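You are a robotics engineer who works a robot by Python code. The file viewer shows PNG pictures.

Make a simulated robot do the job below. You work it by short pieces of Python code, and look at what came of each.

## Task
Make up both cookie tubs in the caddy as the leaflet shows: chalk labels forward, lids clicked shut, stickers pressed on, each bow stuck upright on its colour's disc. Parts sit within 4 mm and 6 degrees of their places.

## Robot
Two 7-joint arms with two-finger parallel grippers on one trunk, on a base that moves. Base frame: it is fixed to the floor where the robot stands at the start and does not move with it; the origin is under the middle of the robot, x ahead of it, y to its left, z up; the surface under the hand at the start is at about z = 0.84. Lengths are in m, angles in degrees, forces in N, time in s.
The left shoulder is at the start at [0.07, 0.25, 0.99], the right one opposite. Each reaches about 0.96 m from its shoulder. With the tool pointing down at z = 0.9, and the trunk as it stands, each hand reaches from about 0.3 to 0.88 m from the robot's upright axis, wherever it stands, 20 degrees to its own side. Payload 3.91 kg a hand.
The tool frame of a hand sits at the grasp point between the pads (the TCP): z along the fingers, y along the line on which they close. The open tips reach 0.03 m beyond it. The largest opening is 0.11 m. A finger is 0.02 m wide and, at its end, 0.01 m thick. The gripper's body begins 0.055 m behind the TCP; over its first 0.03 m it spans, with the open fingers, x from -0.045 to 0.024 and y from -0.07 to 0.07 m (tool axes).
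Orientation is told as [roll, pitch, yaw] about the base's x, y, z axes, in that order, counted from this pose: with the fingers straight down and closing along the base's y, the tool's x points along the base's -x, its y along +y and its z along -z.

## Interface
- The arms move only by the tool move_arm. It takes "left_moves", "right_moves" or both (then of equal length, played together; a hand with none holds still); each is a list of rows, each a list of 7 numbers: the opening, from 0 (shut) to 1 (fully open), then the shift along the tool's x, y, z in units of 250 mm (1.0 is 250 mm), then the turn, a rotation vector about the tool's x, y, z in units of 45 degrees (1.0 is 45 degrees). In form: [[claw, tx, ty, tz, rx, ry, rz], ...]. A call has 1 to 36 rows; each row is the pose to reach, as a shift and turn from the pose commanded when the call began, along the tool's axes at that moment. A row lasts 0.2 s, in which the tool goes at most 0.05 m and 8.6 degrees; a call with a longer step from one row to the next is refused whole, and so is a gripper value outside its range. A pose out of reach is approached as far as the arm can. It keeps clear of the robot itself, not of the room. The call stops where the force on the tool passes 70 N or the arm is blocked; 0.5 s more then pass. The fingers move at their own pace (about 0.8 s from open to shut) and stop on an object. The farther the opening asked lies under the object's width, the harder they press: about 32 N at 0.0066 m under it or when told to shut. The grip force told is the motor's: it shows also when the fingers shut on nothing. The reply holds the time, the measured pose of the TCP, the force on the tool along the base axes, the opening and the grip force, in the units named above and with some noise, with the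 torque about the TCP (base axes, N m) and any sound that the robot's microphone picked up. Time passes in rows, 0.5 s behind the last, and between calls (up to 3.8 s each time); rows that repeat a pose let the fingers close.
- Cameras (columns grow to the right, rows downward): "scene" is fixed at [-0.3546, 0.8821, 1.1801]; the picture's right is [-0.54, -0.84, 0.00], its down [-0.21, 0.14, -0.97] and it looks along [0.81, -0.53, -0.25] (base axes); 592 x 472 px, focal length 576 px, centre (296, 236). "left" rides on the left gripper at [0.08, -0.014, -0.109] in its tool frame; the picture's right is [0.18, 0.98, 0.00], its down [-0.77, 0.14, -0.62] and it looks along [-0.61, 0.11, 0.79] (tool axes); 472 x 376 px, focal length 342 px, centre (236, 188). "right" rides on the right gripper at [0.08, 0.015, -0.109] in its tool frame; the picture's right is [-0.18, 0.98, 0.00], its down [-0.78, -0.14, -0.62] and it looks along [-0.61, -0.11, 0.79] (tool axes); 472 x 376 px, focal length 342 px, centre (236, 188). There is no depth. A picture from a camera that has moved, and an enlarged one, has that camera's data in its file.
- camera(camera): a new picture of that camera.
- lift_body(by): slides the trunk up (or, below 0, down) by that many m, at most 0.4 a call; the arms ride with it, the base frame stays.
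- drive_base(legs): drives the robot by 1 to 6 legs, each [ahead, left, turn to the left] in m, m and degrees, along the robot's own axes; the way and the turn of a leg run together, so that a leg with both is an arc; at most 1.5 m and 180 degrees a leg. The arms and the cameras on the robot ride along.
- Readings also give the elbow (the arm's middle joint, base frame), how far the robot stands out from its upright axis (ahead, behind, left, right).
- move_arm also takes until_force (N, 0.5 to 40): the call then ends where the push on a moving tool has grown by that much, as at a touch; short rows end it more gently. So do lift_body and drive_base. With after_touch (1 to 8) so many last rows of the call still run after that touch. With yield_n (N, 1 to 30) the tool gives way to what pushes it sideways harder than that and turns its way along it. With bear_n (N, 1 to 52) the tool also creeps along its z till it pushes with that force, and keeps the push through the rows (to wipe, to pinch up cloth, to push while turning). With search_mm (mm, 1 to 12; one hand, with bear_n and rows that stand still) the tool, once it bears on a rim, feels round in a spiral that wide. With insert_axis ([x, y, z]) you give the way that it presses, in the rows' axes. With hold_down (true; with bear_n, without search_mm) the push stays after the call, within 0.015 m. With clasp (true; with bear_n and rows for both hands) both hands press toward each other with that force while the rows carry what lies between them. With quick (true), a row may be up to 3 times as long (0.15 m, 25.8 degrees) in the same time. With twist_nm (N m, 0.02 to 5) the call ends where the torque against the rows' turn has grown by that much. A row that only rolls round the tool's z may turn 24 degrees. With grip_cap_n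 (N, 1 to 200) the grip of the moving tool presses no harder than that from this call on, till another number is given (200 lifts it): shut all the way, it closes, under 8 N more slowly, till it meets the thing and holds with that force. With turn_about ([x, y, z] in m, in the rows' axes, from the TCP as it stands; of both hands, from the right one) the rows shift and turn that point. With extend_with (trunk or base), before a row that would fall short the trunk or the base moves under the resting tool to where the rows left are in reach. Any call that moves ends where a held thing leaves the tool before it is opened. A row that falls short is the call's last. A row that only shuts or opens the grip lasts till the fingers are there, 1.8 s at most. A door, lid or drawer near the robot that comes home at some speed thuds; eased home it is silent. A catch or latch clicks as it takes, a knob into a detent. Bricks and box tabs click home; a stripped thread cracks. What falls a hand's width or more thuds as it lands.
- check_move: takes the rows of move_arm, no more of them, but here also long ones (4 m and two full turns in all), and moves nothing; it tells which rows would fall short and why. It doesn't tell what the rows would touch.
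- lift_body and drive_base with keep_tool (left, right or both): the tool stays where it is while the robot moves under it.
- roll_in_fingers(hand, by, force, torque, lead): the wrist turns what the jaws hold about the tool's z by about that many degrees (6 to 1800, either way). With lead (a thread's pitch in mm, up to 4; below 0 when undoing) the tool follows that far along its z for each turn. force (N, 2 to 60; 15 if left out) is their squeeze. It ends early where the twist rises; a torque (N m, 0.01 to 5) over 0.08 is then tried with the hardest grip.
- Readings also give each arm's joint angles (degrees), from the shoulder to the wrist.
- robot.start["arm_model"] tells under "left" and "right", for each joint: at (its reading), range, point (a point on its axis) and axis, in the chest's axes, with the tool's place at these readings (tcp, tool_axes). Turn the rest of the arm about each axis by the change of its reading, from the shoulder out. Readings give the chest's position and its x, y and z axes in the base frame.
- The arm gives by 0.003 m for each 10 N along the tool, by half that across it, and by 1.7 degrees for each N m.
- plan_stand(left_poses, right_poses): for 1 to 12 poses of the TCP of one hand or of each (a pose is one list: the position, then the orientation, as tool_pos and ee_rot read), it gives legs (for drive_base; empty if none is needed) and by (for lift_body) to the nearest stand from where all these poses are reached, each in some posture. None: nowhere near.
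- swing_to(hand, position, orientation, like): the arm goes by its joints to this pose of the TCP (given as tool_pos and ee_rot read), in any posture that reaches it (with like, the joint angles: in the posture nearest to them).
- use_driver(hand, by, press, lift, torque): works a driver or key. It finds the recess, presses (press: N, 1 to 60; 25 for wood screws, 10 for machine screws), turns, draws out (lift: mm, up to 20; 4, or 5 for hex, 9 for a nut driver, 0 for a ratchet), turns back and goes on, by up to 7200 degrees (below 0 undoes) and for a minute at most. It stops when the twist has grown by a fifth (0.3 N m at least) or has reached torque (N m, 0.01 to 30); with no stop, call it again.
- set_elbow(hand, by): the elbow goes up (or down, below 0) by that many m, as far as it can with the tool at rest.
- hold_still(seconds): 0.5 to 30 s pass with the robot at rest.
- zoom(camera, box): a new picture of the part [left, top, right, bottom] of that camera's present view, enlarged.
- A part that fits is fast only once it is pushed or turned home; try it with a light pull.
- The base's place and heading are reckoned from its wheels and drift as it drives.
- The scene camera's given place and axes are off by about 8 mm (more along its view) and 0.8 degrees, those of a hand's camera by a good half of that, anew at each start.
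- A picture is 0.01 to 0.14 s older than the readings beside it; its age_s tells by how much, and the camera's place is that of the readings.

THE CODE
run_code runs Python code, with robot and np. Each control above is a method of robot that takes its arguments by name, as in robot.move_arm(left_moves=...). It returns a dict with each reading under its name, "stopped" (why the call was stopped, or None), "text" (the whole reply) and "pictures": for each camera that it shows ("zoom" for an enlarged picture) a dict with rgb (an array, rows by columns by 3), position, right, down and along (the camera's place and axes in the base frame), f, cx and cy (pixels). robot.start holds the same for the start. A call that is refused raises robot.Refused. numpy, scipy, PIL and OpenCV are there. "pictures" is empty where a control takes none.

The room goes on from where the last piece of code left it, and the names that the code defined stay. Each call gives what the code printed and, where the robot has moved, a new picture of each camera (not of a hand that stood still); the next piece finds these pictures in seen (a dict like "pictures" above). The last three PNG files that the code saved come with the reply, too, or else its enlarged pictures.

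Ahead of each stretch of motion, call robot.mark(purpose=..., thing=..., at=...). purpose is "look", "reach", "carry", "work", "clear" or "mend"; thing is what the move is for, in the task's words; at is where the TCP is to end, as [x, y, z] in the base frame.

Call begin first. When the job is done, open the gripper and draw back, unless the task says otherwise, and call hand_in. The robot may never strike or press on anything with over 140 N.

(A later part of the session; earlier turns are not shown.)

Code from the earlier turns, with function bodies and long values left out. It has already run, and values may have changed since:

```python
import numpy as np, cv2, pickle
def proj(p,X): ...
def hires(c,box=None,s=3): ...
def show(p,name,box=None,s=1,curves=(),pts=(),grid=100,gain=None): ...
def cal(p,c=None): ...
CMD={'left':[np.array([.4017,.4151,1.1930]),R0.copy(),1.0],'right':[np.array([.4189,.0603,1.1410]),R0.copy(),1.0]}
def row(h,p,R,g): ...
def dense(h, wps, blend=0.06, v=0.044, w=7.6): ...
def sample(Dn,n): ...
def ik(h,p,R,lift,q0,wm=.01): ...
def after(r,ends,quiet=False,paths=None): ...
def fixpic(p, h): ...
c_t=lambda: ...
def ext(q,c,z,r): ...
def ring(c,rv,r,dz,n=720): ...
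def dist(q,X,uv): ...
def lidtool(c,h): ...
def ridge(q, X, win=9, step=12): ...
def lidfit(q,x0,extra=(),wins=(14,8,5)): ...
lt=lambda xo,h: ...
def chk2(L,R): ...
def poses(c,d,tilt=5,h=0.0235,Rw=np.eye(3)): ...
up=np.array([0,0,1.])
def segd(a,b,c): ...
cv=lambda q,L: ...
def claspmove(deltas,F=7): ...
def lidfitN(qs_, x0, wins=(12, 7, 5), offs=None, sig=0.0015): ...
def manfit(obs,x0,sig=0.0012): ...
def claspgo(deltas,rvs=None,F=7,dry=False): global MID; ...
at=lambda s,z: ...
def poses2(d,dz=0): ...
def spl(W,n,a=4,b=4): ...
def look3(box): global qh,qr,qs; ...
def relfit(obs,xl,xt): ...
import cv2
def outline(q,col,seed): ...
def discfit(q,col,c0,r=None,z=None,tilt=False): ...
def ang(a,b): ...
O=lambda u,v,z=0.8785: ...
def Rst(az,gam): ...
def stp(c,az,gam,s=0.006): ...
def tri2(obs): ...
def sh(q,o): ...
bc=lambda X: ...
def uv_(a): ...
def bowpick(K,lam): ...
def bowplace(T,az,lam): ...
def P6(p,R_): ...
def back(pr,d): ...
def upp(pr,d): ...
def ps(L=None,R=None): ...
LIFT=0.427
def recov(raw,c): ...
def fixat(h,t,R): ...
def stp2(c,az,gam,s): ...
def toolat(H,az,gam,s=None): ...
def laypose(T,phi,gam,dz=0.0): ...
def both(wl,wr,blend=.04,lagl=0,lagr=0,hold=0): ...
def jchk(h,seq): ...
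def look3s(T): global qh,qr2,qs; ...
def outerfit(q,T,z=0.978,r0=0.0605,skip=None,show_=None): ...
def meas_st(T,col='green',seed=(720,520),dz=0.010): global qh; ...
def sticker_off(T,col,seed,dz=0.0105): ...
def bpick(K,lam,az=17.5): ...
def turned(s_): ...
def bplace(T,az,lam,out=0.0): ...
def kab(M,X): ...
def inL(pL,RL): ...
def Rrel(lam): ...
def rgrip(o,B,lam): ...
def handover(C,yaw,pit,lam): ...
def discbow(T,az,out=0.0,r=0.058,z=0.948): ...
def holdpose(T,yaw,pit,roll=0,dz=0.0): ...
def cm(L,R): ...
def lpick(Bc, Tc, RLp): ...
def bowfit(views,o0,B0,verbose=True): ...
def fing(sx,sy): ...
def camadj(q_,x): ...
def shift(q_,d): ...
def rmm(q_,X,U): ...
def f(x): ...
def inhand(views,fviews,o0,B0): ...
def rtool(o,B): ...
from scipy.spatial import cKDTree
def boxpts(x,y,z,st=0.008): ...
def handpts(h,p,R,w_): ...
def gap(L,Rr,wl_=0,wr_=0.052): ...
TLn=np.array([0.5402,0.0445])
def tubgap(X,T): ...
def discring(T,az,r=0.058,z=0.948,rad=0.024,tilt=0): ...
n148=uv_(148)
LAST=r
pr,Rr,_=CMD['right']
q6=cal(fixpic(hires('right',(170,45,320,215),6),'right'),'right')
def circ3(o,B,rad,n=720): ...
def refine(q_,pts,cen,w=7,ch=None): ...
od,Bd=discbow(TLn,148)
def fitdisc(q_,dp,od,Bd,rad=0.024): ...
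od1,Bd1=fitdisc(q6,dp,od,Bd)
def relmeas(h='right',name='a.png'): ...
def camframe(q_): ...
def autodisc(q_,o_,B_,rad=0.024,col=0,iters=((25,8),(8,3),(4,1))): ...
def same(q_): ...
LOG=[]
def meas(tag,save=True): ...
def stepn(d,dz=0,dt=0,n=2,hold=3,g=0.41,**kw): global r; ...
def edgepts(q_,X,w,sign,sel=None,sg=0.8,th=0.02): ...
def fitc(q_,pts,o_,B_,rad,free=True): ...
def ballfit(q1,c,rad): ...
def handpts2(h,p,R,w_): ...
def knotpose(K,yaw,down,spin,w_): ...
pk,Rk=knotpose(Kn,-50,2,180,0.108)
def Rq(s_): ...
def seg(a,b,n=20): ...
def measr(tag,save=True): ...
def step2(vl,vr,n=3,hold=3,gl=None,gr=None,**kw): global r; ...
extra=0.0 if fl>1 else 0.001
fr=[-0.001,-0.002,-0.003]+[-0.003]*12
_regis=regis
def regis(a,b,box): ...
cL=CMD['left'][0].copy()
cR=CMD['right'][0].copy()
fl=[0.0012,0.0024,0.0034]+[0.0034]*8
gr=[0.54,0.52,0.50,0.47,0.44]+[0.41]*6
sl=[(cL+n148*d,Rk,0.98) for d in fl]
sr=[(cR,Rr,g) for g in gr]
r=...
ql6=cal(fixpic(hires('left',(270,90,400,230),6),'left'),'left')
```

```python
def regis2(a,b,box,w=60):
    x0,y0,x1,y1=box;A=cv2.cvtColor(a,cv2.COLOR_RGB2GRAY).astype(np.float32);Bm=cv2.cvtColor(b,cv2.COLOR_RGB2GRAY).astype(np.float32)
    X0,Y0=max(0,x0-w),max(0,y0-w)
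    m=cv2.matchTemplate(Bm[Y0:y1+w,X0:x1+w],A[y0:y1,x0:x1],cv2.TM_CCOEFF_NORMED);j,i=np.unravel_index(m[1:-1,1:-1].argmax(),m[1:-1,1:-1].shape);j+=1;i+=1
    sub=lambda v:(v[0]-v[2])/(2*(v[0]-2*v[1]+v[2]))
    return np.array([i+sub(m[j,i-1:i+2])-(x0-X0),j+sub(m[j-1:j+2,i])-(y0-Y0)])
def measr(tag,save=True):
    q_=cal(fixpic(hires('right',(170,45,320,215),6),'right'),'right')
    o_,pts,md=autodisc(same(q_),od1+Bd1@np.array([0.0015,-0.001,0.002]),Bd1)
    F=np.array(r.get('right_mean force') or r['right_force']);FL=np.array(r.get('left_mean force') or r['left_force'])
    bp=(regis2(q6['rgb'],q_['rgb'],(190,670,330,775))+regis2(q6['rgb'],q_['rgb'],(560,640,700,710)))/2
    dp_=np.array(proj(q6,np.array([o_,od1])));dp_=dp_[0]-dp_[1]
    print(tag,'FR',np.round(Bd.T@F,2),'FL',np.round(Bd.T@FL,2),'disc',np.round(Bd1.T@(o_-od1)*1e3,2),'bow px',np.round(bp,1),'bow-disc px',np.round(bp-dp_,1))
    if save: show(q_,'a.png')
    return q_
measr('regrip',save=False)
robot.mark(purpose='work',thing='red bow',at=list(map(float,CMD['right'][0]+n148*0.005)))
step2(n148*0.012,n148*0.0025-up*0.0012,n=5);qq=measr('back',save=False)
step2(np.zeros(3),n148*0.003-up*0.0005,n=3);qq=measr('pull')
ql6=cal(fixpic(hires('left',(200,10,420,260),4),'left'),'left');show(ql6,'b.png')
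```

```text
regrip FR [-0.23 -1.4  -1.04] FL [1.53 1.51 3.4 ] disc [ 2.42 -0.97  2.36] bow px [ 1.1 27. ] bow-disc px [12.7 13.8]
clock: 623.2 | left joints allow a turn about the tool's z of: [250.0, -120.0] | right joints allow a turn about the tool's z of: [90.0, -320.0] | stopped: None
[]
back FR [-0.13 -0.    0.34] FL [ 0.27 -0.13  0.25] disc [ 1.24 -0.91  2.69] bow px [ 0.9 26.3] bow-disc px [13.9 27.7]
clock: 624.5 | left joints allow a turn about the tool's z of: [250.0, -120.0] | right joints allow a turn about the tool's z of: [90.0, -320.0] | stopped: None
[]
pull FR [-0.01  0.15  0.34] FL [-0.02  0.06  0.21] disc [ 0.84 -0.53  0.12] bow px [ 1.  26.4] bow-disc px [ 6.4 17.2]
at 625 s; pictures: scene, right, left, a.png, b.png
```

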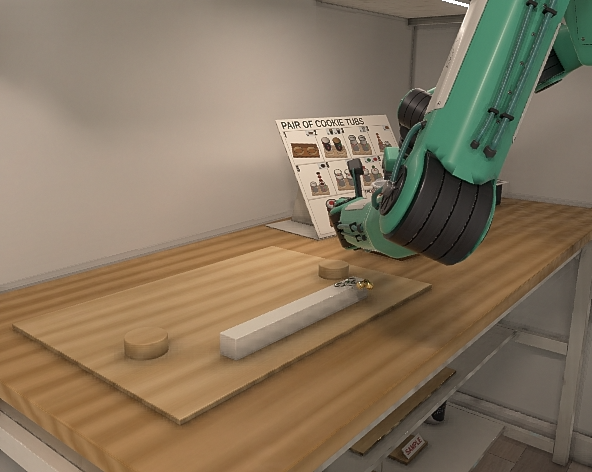

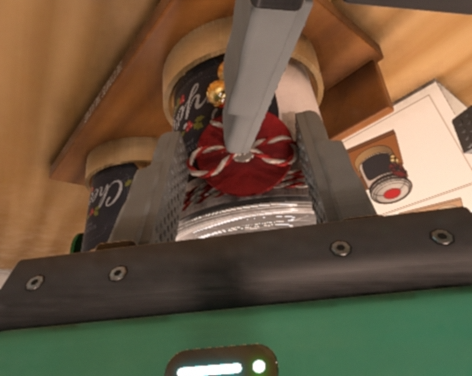

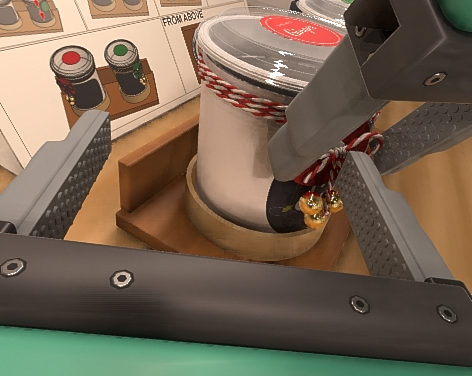

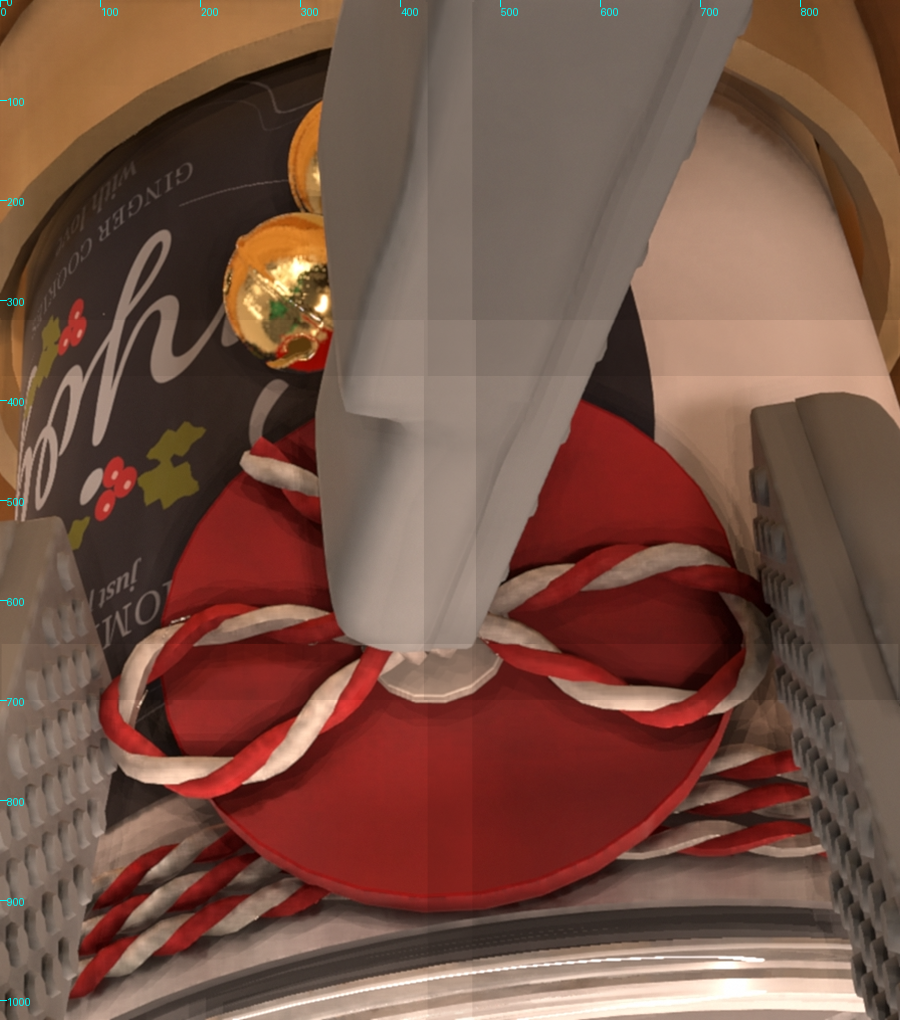

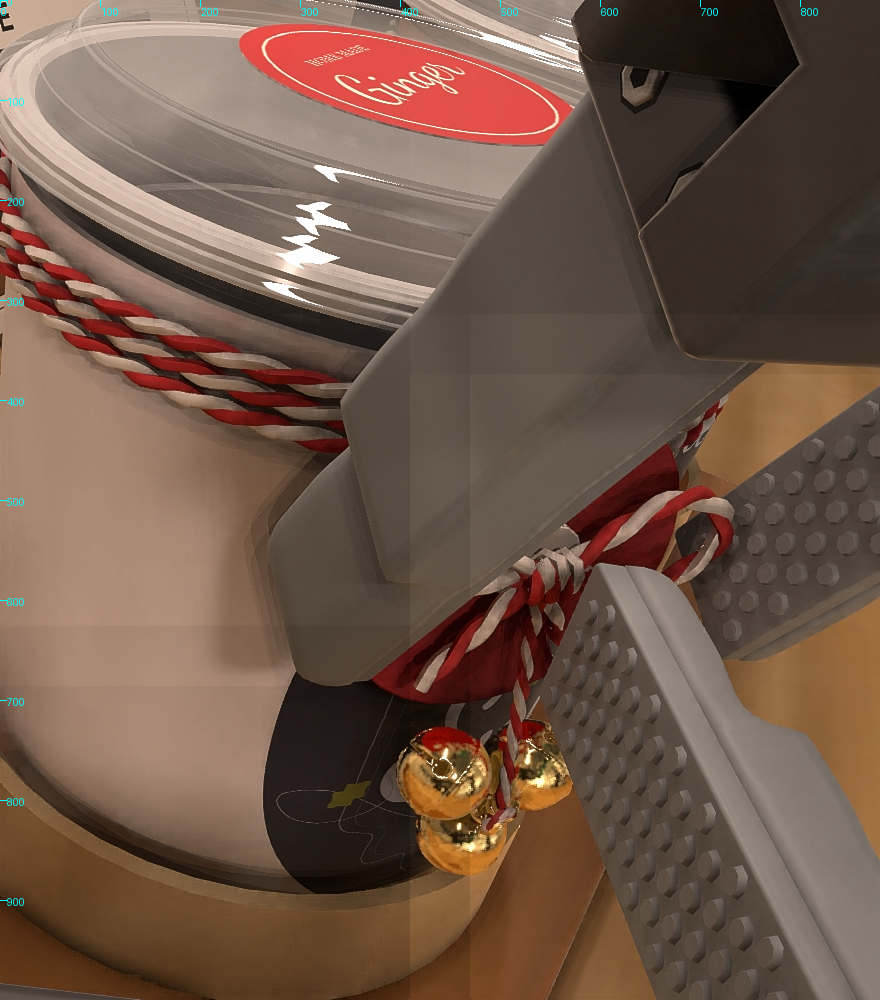

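```python
for tag,q_,s_ in LOG[:1]:
    o_,pts,md=autodisc(same(q_),od1+Bd1@np.array([0.0015,-0.001,0.002]),Bd1)
    bp=(regis2(q6['rgb'],q_['rgb'],(190,670,330,775))+regis2(q6['rgb'],q_['rgb'],(560,640,700,710)))/2
    dp_=np.array(proj(q6,np.array([o_,od1])));ref=bp-(dp_[0]-dp_[1]);print('ref (u=-1.2,t=+0.9)',ref)
Jp=np.array([np.array(proj(q6,np.array([od1+Bd1[:,i]*0.001])))[0]-np.array(proj(q6,np.array([od1])))[0] for i in range(3)]).T;print(Jp)
REF=ref-Jp@np.array([-1.2,0.9,0]);print(REF)
for nm,v,gp in (('regrip',(12.7,13.8),0),('back',(13.9,27.7),0),('pull',(6.4,17.2),2.5)): print(nm,np.linalg.solve(Jp[:,:2],np.array(v)-REF-Jp[:,2]*gp))
TLh=TLn+np.array([0.002,-0.001])+n148[:2]*0.008
ph,_=holdpose(TLh,-32.3,-29);print(ph)
cR=CMD['right'][0]-n148*0.0035-up*0.0016;cL=CMD['left'][0]-n148*0.0105
wr=[(cR+n148*0.008+up*0.022,Rr,0.58,0.35),(cR+n148*0.010+up*0.066,Rr,0.4,0.7),(ph+up*0.022+n148*0.012,Rr,0.0,0.8),(ph+up*0.004,Rr,0.0,0.3)]
sv=CMD['right'];CMD['right']=[cR,Rr,0.58];Dr=dense('right',wr,0.015);sr=sample(Dr,int(np.ceil(Dr[0][-1]+1.7)));CMD['right']=sv
tl=cKDTree(handpts2('left',cL,Rk,0.108));q_=np.array(LAST['right_joint angles'])
for p_,R_,g_ in sr:
    X=handpts2('right',p_,R_,g_*0.11);q_,e,m,el=ik('right',p_,R_,LIFT,q_);print(np.round(p_,3),round(g_,2),round(tl.query(X)[0].min(),3),round(tubgap(X,TLn),4),round(m))
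```

```text
ref (u=-1.2,t=+0.9) [ 26.2244 -12.6805]
[[ 1.4465 12.0642 -1.3364]
 [10.5448 -1.9665 -6.0906]]
[17.1024  1.7433]
regrip [ 1.0518 -0.491 ]
back [ 2.3593 -0.5483]
pull [ 2.7348 -0.9381]
[0.5231 0.0555 1.0204]
[0.478 0.082 0.975] 0.58 0.02 -0.0022 16
[0.475 0.084 0.986] 0.58 0.02 0.001 16
[0.472 0.086 1.009] 0.51 0.024 0.0018 16
[0.477 0.083 1.035] 0.36 0.037 0.0166 17
[0.5  0.07 1.04] 0.13 0.053 0.0187 19
[0.516 0.06  1.037] 0.0 0.053 0.0153 20
[0.521 0.057 1.029] 0.0 0.053 0.0072 20
[0.523 0.056 1.024] 0.0 0.053 0.0031 20
at 625 s; pictures: none, as the robot has not moved
```

```python
cL=CMD['left'][0].copy();cR=CMD['right'][0].copy()
vr=-n148*0.0033-up*0.0023+Bd[:,1]*0.0006
fr=[0.35,0.7,1,1,1,1,1,1,1]
dl=[(0.002,0.0005),(0.004,0.001),(0.006,0.0015),(0.008,0.0015),(0.009,0.0018),(0.010,0.0023),(0.010,0.0023),(0.010,0.0023),(0.010,0.0023)]
sl=[(cL-n148*a-up*b,Rk,0.98) for a,b in dl];sr=[(cR+vr*f,Rr,0.41) for f in fr]
robot.mark(purpose='mend',thing='red bow',at=list(map(float,sr[-1][0])))
r=after(robot.move_arm(left_moves=[row('left',*x) for x in sl],right_moves=[row('right',*x) for x in sr],grip_cap_n=12),{'left':sl[-1],'right':sr[-1]})
CMD['left'][0]=sl[-1][0].copy();CMD['right'][0]=sr[-1][0].copy()
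qq=measr('pin')
```

```text
left pos [0.5131 0.1375 0.9476] rot [-3.0, 87.9, 126.8] err mm [-0.1  0.5 -0.9] [ 0.1 -0.  -0.2] F [-0.9, 0.3, 0.0] T [0.01, -0.01, -0.05] open 0.108 grip 0.4 q [-3.8, 28.5, -27.3, 93.6, 136.2, -26.2, 64.2]
right pos [0.4792 0.0833 0.9681] rot [1.3, -28.9, -32.3] err mm [-0.8  1.4 -0.6] [-0.2 -0.1  0.1] F [2.4, -0.8, -0.3] T [-0.03, -0.01, -0.02] open 0.0525 grip 9.9 q [63.3, 0.0, -104.9, 90.6, 39.4, -95.0, 131.1]
clock: 626.8 | left joints allow a turn about the tool's z of: [250.0, -120.0] | right joints allow a turn about the tool's z of: [90.0, -320.0] | stopped: None
pin FR [ 0.3   0.21 -1.18] FL [ 0.43 -0.07  1.63] disc [ 3.89 -1.95  2.58] bow px [ 0.8 26.2] bow-disc px [22.6 -3.6]
at 627 s; pictures: scene, right, left, a.png
```

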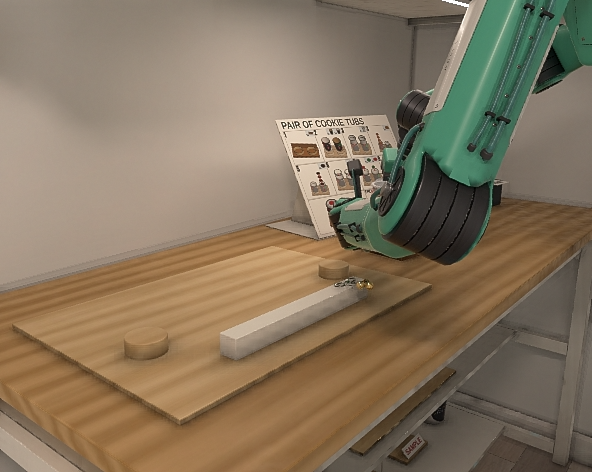

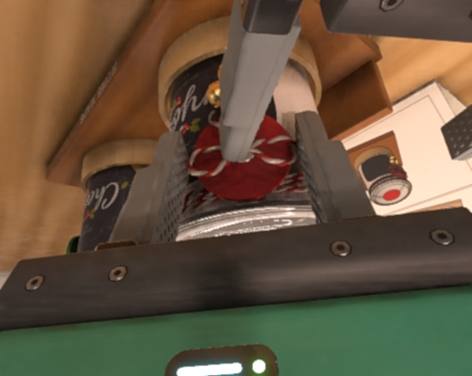

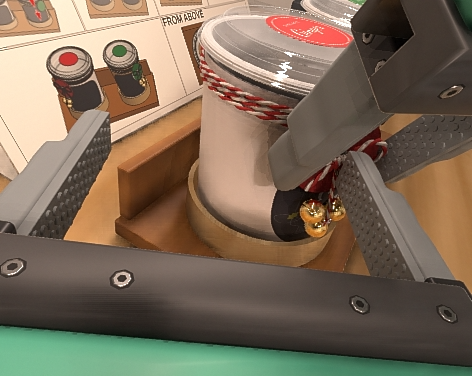

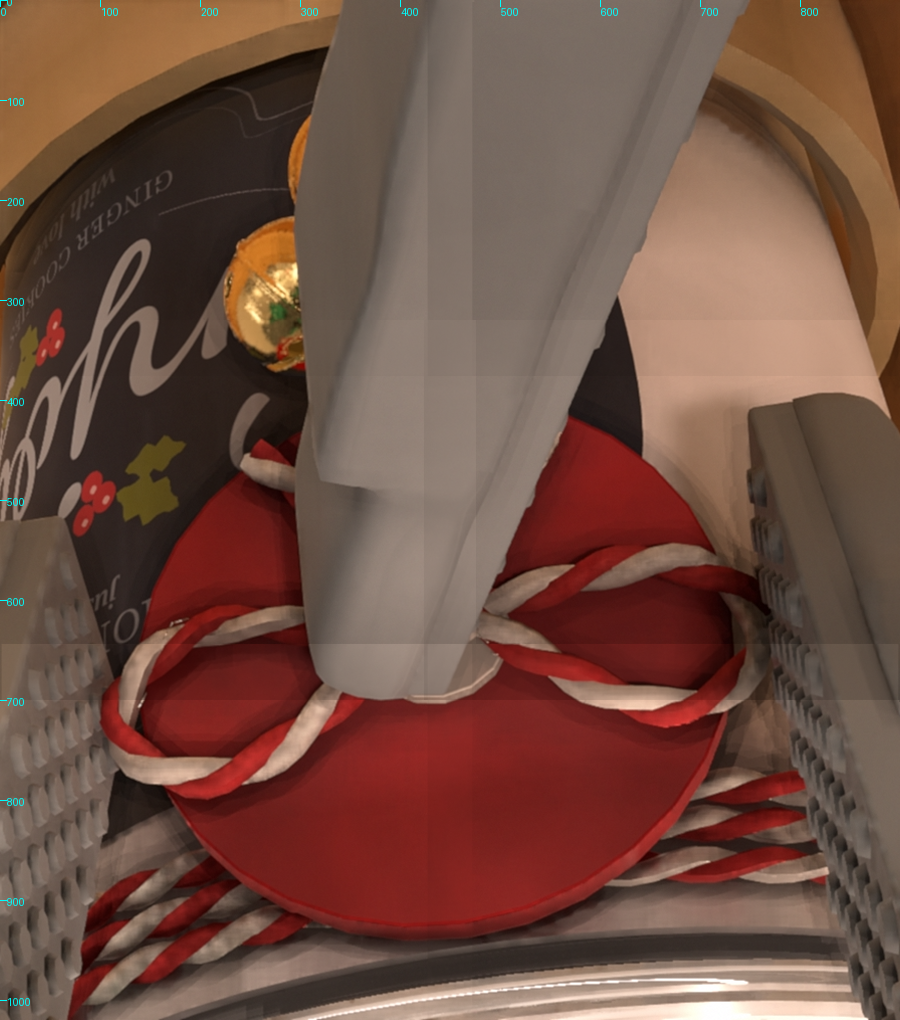

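```python
cL=CMD['left'][0].copy()
vs=[(0.0012,-0.0004,0),(0.0025,-0.0008,0),(0.0025,0.0002,0.0003),(0.0025,0.0012,0.0008)]+[(0.0025,0.0012,0.0008)]*3
sl=[(cL+Bd[:,1]*a-n148*b-up*c,Rk,0.98) for a,b,c in vs]
r=after(robot.move_arm(left_moves=[row('left',*x) for x in sl]),{'left':sl[-1]});CMD['left'][0]=sl[-1][0].copy()
qq=measr('pin')
```

```text
left pos [0.5137 0.1391 0.9478] rot [-2.5, 87.9, 126.9] err mm [-1.8  0.6  0.1] [ 0.1 -0.  -0.6] F [-1.7, 2.5, -0.2] T [-0.03, 0.01, -0.19] open 0.108 grip 0.9 q [-3.4, 28.5, -27.1, 93.0, 136.3, -26.7, 64.3]
clock: 628.8 | left joints allow a turn about the tool's z of: [250.0, -120.0] | stopped: None
pin FR [ 0.12 -0.14 -1.99] FL [0.7  0.25 3.11] disc [ 4.21 -1.91  2.74] bow px [ 0.8 26.3] bow-disc px [22. -6.]
at 629 s; pictures: scene, a.png
```

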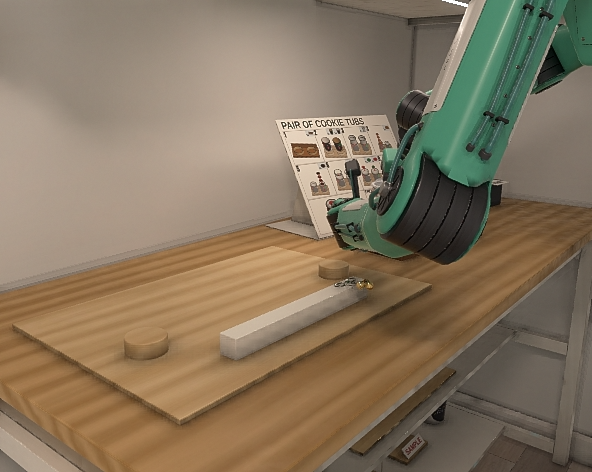

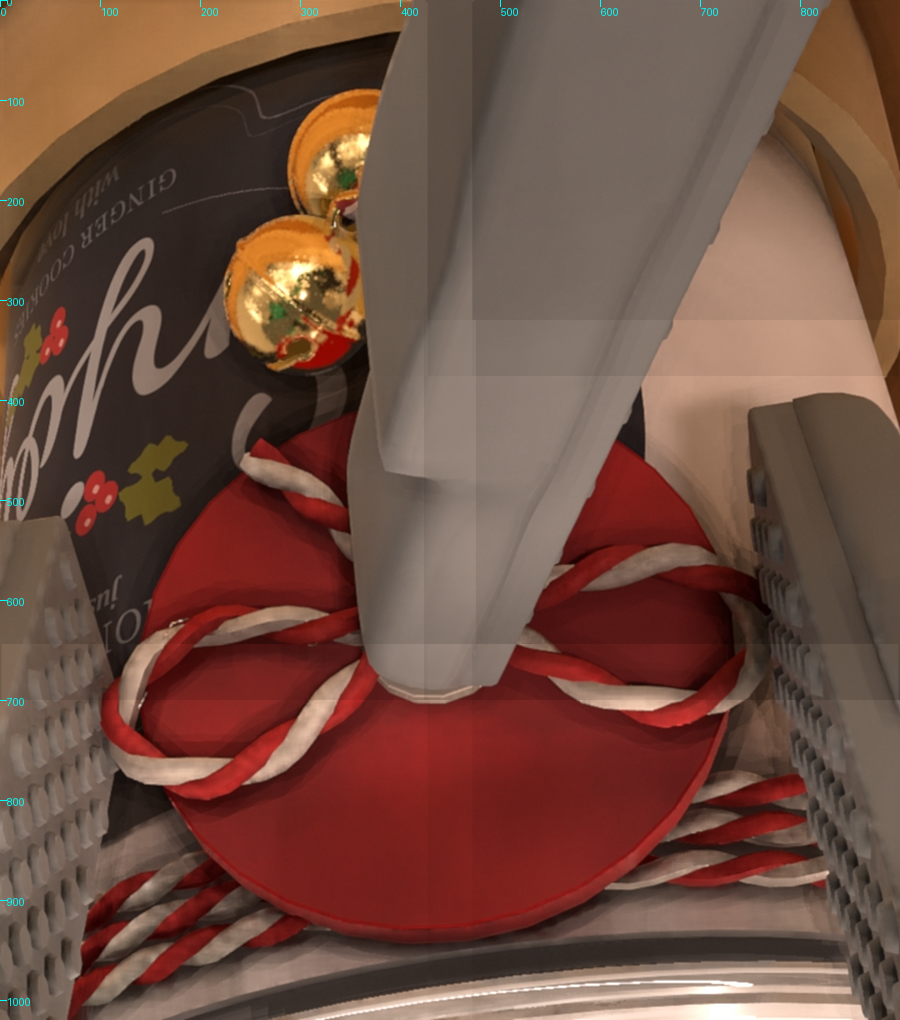

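```python
cL=CMD['left'][0].copy();cR=CMD['right'][0].copy()
wr=[(cR+n148*0.011+up*0.022,Rr,0.60,0.35),(cR+n148*0.016+up*0.068,Rr,0.4,0.7),(ph+up*0.022+n148*0.012,Rr,0.0,0.8),(ph+up*0.004,Rr,0.0,0.3)]
CMD['right'][2]=0.60;Dr=dense('right',wr,0.015);sr=sample(Dr,int(np.ceil(Dr[0][-1]+1.7))+2)
sr=[(cR,Rr,0.52),(cR,Rr,0.58),(cR,Rr,0.60),(cR,Rr,0.60)]+sr+[sr[-1]]*2
sl=[(cL+(-n148*0.0007-up*0.0005)*min(1,(i+1)/2),Rk,0.98) for i in range(len(sr))]
rows=dict(left_moves=[row('left',*x) for x in sl],right_moves=[row('right',*x) for x in sr]);t=robot.check_move(**rows)['text'];assert 'every row' in t,t
robot.mark(purpose='reach',thing='ginger tub lid, to hold the tub down',at=list(map(float,ph)))
r=after(robot.move_arm(**rows),{'left':sl[-1],'right':sr[-1]});CMD['left'][0]=sl[-1][0].copy()
print(np.round(Bd.T@np.array(r['left_mean force']),2))
qlA=cal(fixpic(hires('left',(180,0,420,260),4),'left'),'left');show(qlA,'b.png')
```

```text
left pos [0.5145 0.1396 0.9478] rot [-0.3, 88.0, 129.2] err mm [-1.6  1.5  0.6] [ 0.  -0.  -0.5] F [-2.6, 1.8, 1.0] T [-0.08, 0.01, -0.21] open 0.108 grip 0.3 q [-3.2, 28.7, -27.3, 93.1, 136.3, -26.5, 64.6]
right pos [0.5224 0.0575 1.0244] rot [1.2, -28.8, -32.3] err mm [-0.7  2.   0. ] [-0.2  0.   0. ] F [-0.1, 0.5, 0.4] T [-0.02, 0.01, -0.01] open 0.0328 grip 0.0 q [69.2, 4.6, -100.8, 94.0, 44.0, -95.8, 126.3]
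clock: 633.1 | left joints allow a turn about the tool's z of: [250.0, -120.0] | right joints allow a turn about the tool's z of: [90.0, -320.0] | stopped: None
[1.43 0.28 3.24]
at 635 s; pictures: scene, right, b.png
```

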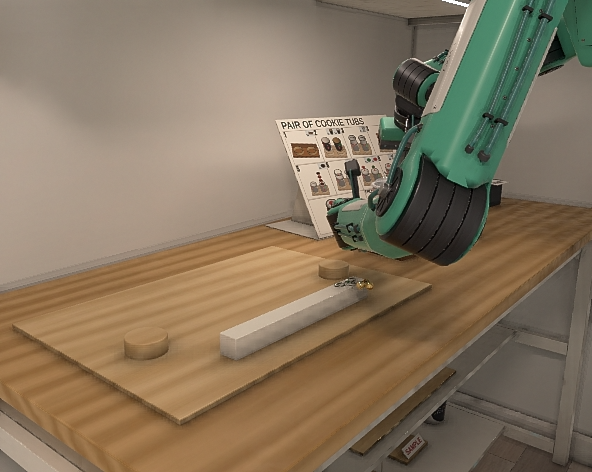

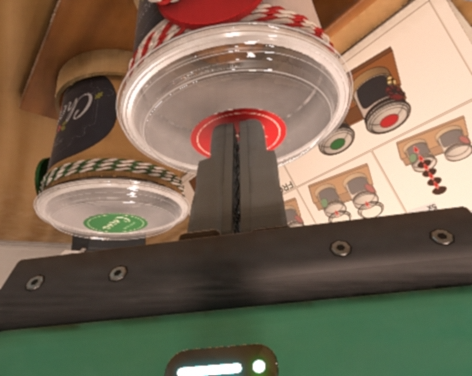

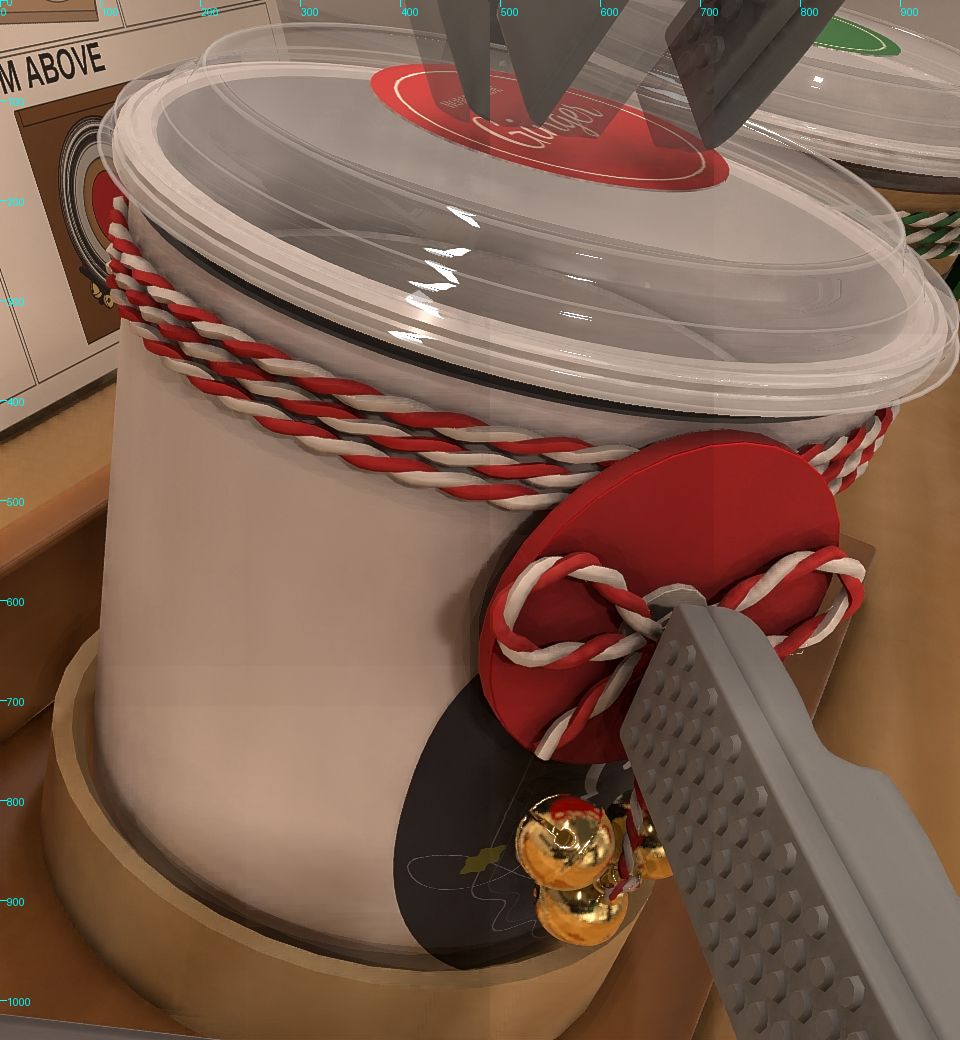

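```python
cL=CMD['left'][0].copy();cR=CMD['right'][0].copy()
zr=[0.002,0.004,0.007,0.010,0.013,0.0155,0.017,0.017,0.017,0.017]
fl=[0.0,0.12,0.35,0.58,0.8,0.94,1,1,1,1]
vl=np.array([0.003,0,-0.0016])-n148*0.002
sl=[(cL+vl*f,Rk,0.98) for f in fl];sr=[(cR-up*z,Rr,0.0) for z in zr]
robot.mark(purpose='work',thing='red bow',at=list(map(float,sl[-1][0]-n148*0.007)))
r=after(robot.move_arm(left_moves=[row('left',*x) for x in sl],right_moves=[row('right',*x) for x in sr]),{'left':sl[-1],'right':sr[-1]})
print(np.round(Bd.T@np.array(r['left_mean force']),2),r['right_mean force'])
qlB=cal(fixpic(hires('left',(180,0,420,260),4),'left'),'left');show(qlB,'b.png')
```

```text
left pos [0.5164 0.1393 0.9469] rot [5.2, 88.1, 133.9] err mm [-4.4  2.3  1.3] [-0.2  0.1 -1.3] F [-7.5, 6.2, 3.4] T [-0.22, 0.08, -0.6] open 0.108 grip 0.9 q [-2.3, 28.6, -27.6, 91.9, 136.3, -27.7, 65.0]
right pos [0.5212 0.0563 1.02  ] rot [1.5, -29.9, -32.5] err mm [-1.8  0.5 12.6] [-0.6 -1.  -0. ] F [-1.1, -2.5, 30.2] T [-0.19, -0.15, -0.07] open 0.0001 grip 0.0 q [68.5, 4.3, -101.1, 93.2, 42.6, -95.9, 126.3]
clock: 637.0 | left joints allow a turn about the tool's z of: [250.0, -120.0] | right joints allow a turn about the tool's z of: [90.0, -320.0] | stopped: None
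[3.43 0.99 9.77] [-0.82, -2.72, 30.45]
at 637 s; pictures: scene, right, left, b.png
```

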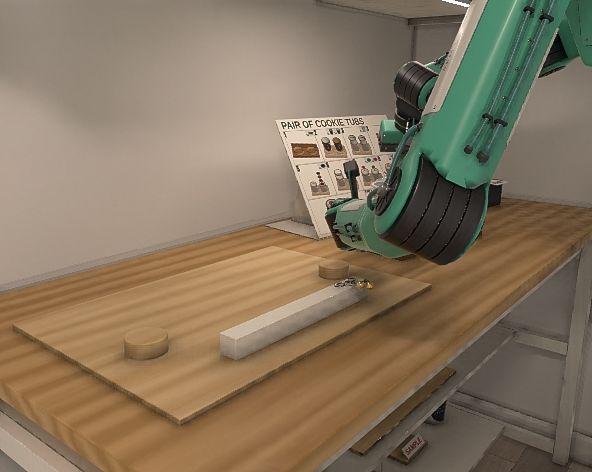

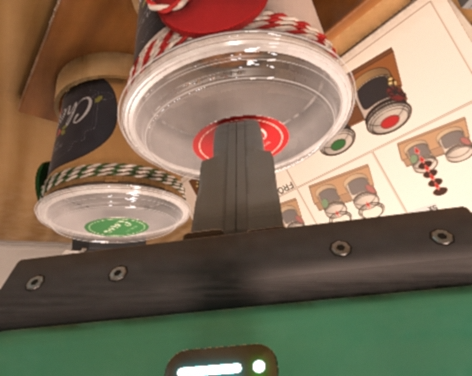

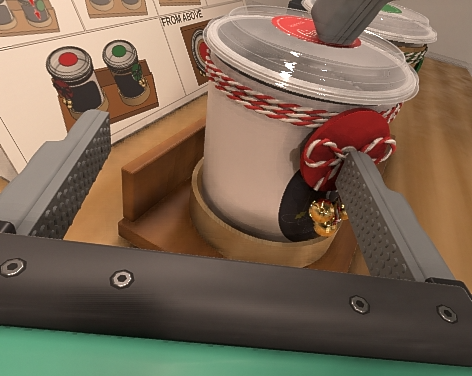

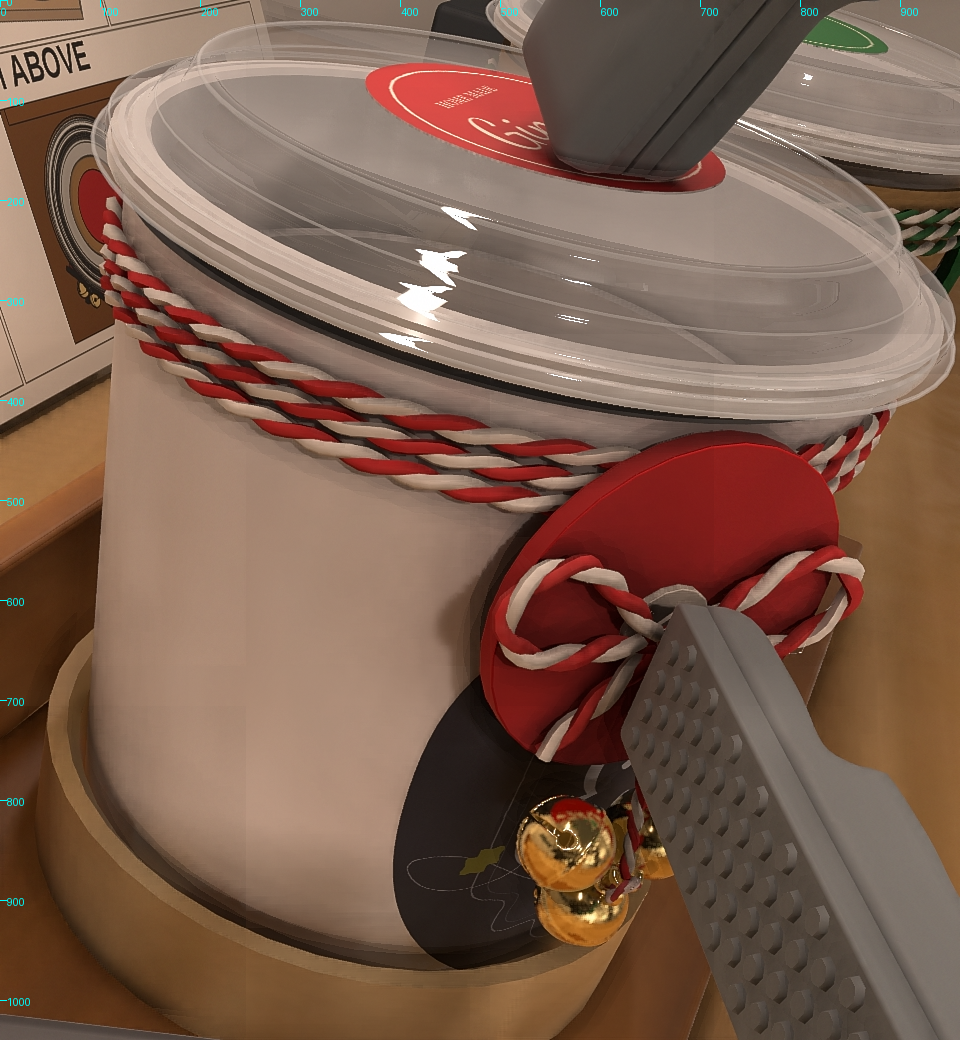

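```python
cL=CMD['left'][0].copy();cR=CMD['right'][0].copy()
fs=[0.15,0.35,0.55,0.75,0.9,1]+[1]*9
vl=-n148*0.0088+np.array([0.0008,0,-0.0003])+Bd[:,1]*0.0005
sl=[(cL+vl*f,Rk,0.98) for f in fs];sr=[(cR-up*0.0035*min(1,2*f),Rr,0.0) for f in fs]
r=after(robot.move_arm(left_moves=[row('left',*x) for x in sl],right_moves=[row('right',*x) for x in sr]),{'left':sl[-1],'right':sr[-1]})
print(np.round(Bd.T@np.array(r['left_mean force']),2),r['right_mean force'])
qlC=cal(fixpic(hires('left',(180,0,420,260),4),'left'),'left');show(qlC,'b.png')
```

```text
left pos [0.5191 0.1389 0.9458] rot [11.9, 88.3, 138.7] err mm [-10.2   6.1   0.5] [-0.5  0.1 -3.2] F [-19.4, 15.4, 4.9] T [-0.31, 0.09, -1.51] open 0.1087 grip 3.7 q [-0.9, 28.8, -28.4, 90.5, 136.4, -29.4, 65.7]
right pos [0.5211 0.0565 1.0199] rot [1.6, -30.4, -32.6] err mm [-1.9  0.7 16. ] [-0.8 -1.5 -0.1] F [2.0, -5.2, 36.9] T [-0.28, -0.26, -0.05] open 0.0001 grip 0.1 q [68.4, 4.3, -101.2, 93.0, 42.1, -95.9, 126.4]
clock: 640.1 | left joints allow a turn about the tool's z of: [250.0, -120.0] | right joints allow a turn about the tool's z of: [90.0, -320.0] | stopped: None
[ 5.96  2.   24.08] [2.03, -4.94, 37.19]
at 640 s; pictures: scene, left, b.png
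```

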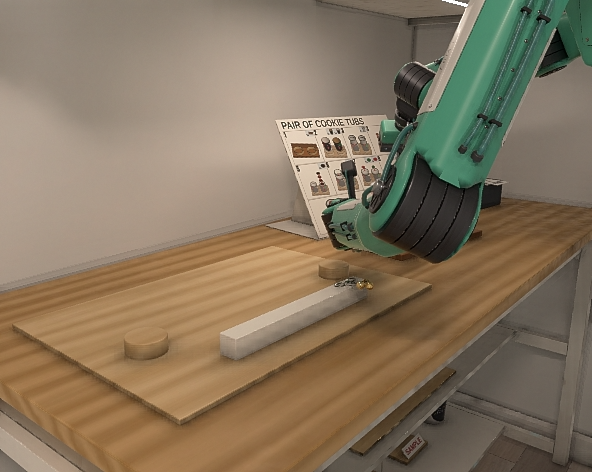

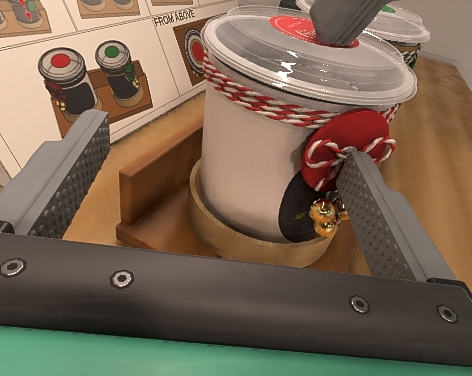

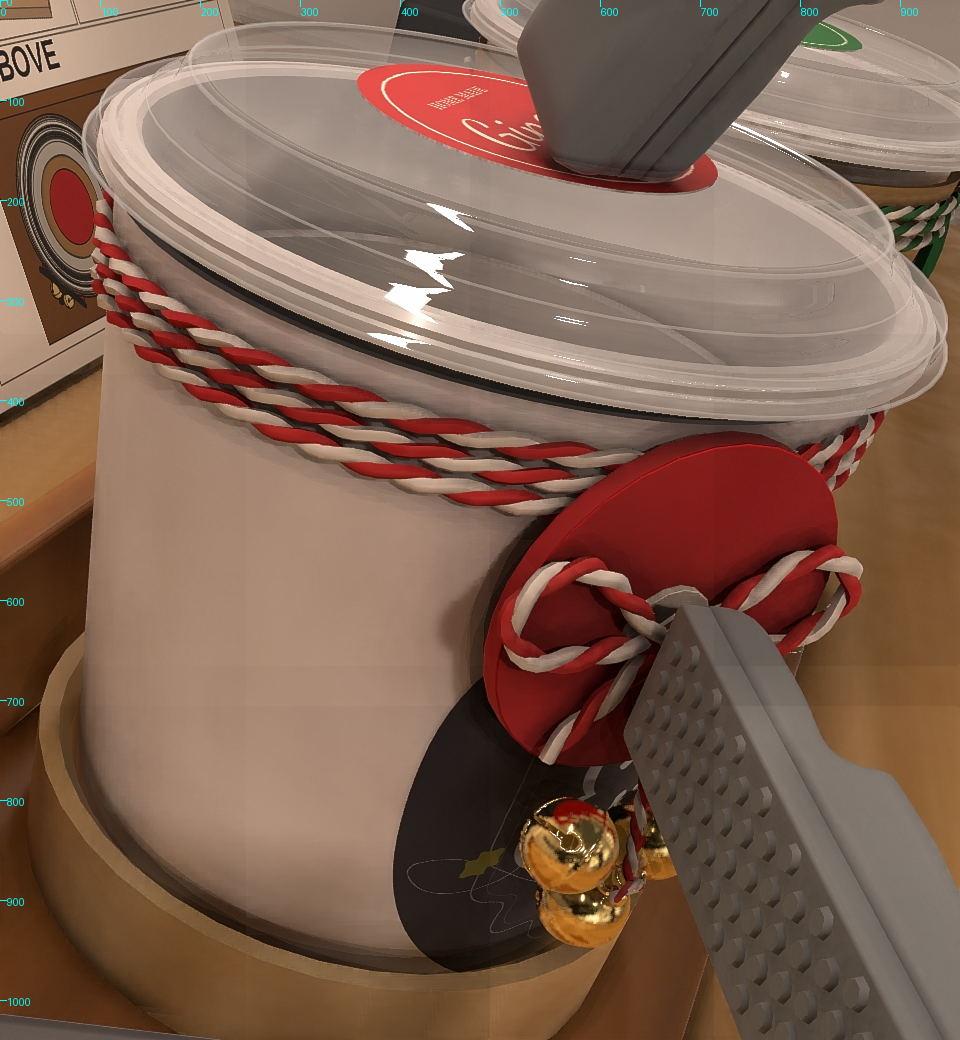

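```python
cL2=CMD['left'][0].copy();cR2=CMD['right'][0].copy()
fs=[0.35,0.7,1]+[1]*5
vl2=-n148*0.0045+np.array([0.0004,0,0])
sl=[(cL2+vl2*f,Rk,0.98) for f in fs];sr=[(cR2-up*0.002*f,Rr,0.0) for f in fs]
r=after(robot.move_arm(left_moves=[row('left',*x) for x in sl],right_moves=[row('right',*x) for x in sr]),{'left':sl[-1],'right':sr[-1]})
print(np.round(Bd.T@np.array(r['left_mean force']),2),r['right_mean force'])
qlD=cal(fixpic(hires('left',(180,0,420,260),4),'left'),'left');show(qlD,'a.png')
cL3=CMD['left'][0].copy();cR3=CMD['right'][0].copy()
fs=[0.15,0.35,0.55,0.75,0.9,1,1,1,1]
sl=[(cL3+(cL+n148*0.003+up*0.0005-cL3)*f,Rk,0.98) for f in fs];sr=[(cR3+(cR-cR3)*f,Rr,0.0) for f in fs]
r=after(robot.move_arm(left_moves=[row('left',*x) for x in sl],right_moves=[row('right',*x) for x in sr]),{'left':sl[-1],'right':sr[-1]})
print(np.round(Bd.T@np.array(r['left_mean force']),2),r['right_mean force'])
qlE=cal(fixpic(hires('left',(180,0,420,260),4),'left'),'left');show(qlE,'b.png')
```

```text
left pos [0.5187 0.138  0.9473] rot [11.0, 88.2, 137.4] err mm [-14.8   7.6   2. ] [-0.4  0.1 -3.6] F [-25.6, 19.7, 4.8] T [-0.37, 0.06, -1.99] open 0.1089 grip 4.2 q [-0.1, 28.8, -28.8, 89.7, 136.3, -30.3, 65.9]
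right pos [0.5211 0.0564 1.0199] rot [1.7, -30.7, -32.6] err mm [-1.9  0.6 18. ] [-0.9 -1.8 -0. ] F [2.3, -5.7, 40.4] T [-0.34, -0.32, -0.05] open 0.0001 grip 0.0 q [68.7, 4.2, -101.9, 92.8, 42.2, -95.5, 126.7]
clock: 641.8 | left joints allow a turn about the tool's z of: [250.0, -120.0] | right joints allow a turn about the tool's z of: [90.0, -320.0] | stopped: None
[ 5.39  3.44 31.57] [3.11, -5.73, 41.34]
left pos [0.5159 0.1392 0.9462] rot [-1.1, 88.0, 128.3] err mm [-2.4  0.6  0.1] [ 0.  -0.  -0.6] F [-4.0, 4.3, 0.7] T [-0.06, 0.04, -0.26] open 0.1078 grip 0.1 q [-2.8, 28.3, -27.1, 92.1, 135.9, -27.3, 64.8]
right pos [0.5215 0.0565 1.02  ] rot [1.2, -29.8, -32.5] err mm [-1.5  0.7 12.6] [-0.8 -0.8 -0.2] F [-2.5, -3.0, 31.9] T [-0.19, -0.12, -0.07] open 0.0001 grip 0.1 q [68.7, 4.1, -101.5, 93.0, 42.8, -95.7, 126.5]
clock: 643.7 | left joints allow a turn about the tool's z of: [250.0, -120.0] | right joints allow a turn about the tool's z of: [90.0, -320.0] | stopped: None
[1.02 1.53 4.92] [-2.19, -3.34, 31.93]
at 644 s; pictures: scene, left, a.png, b.png
```

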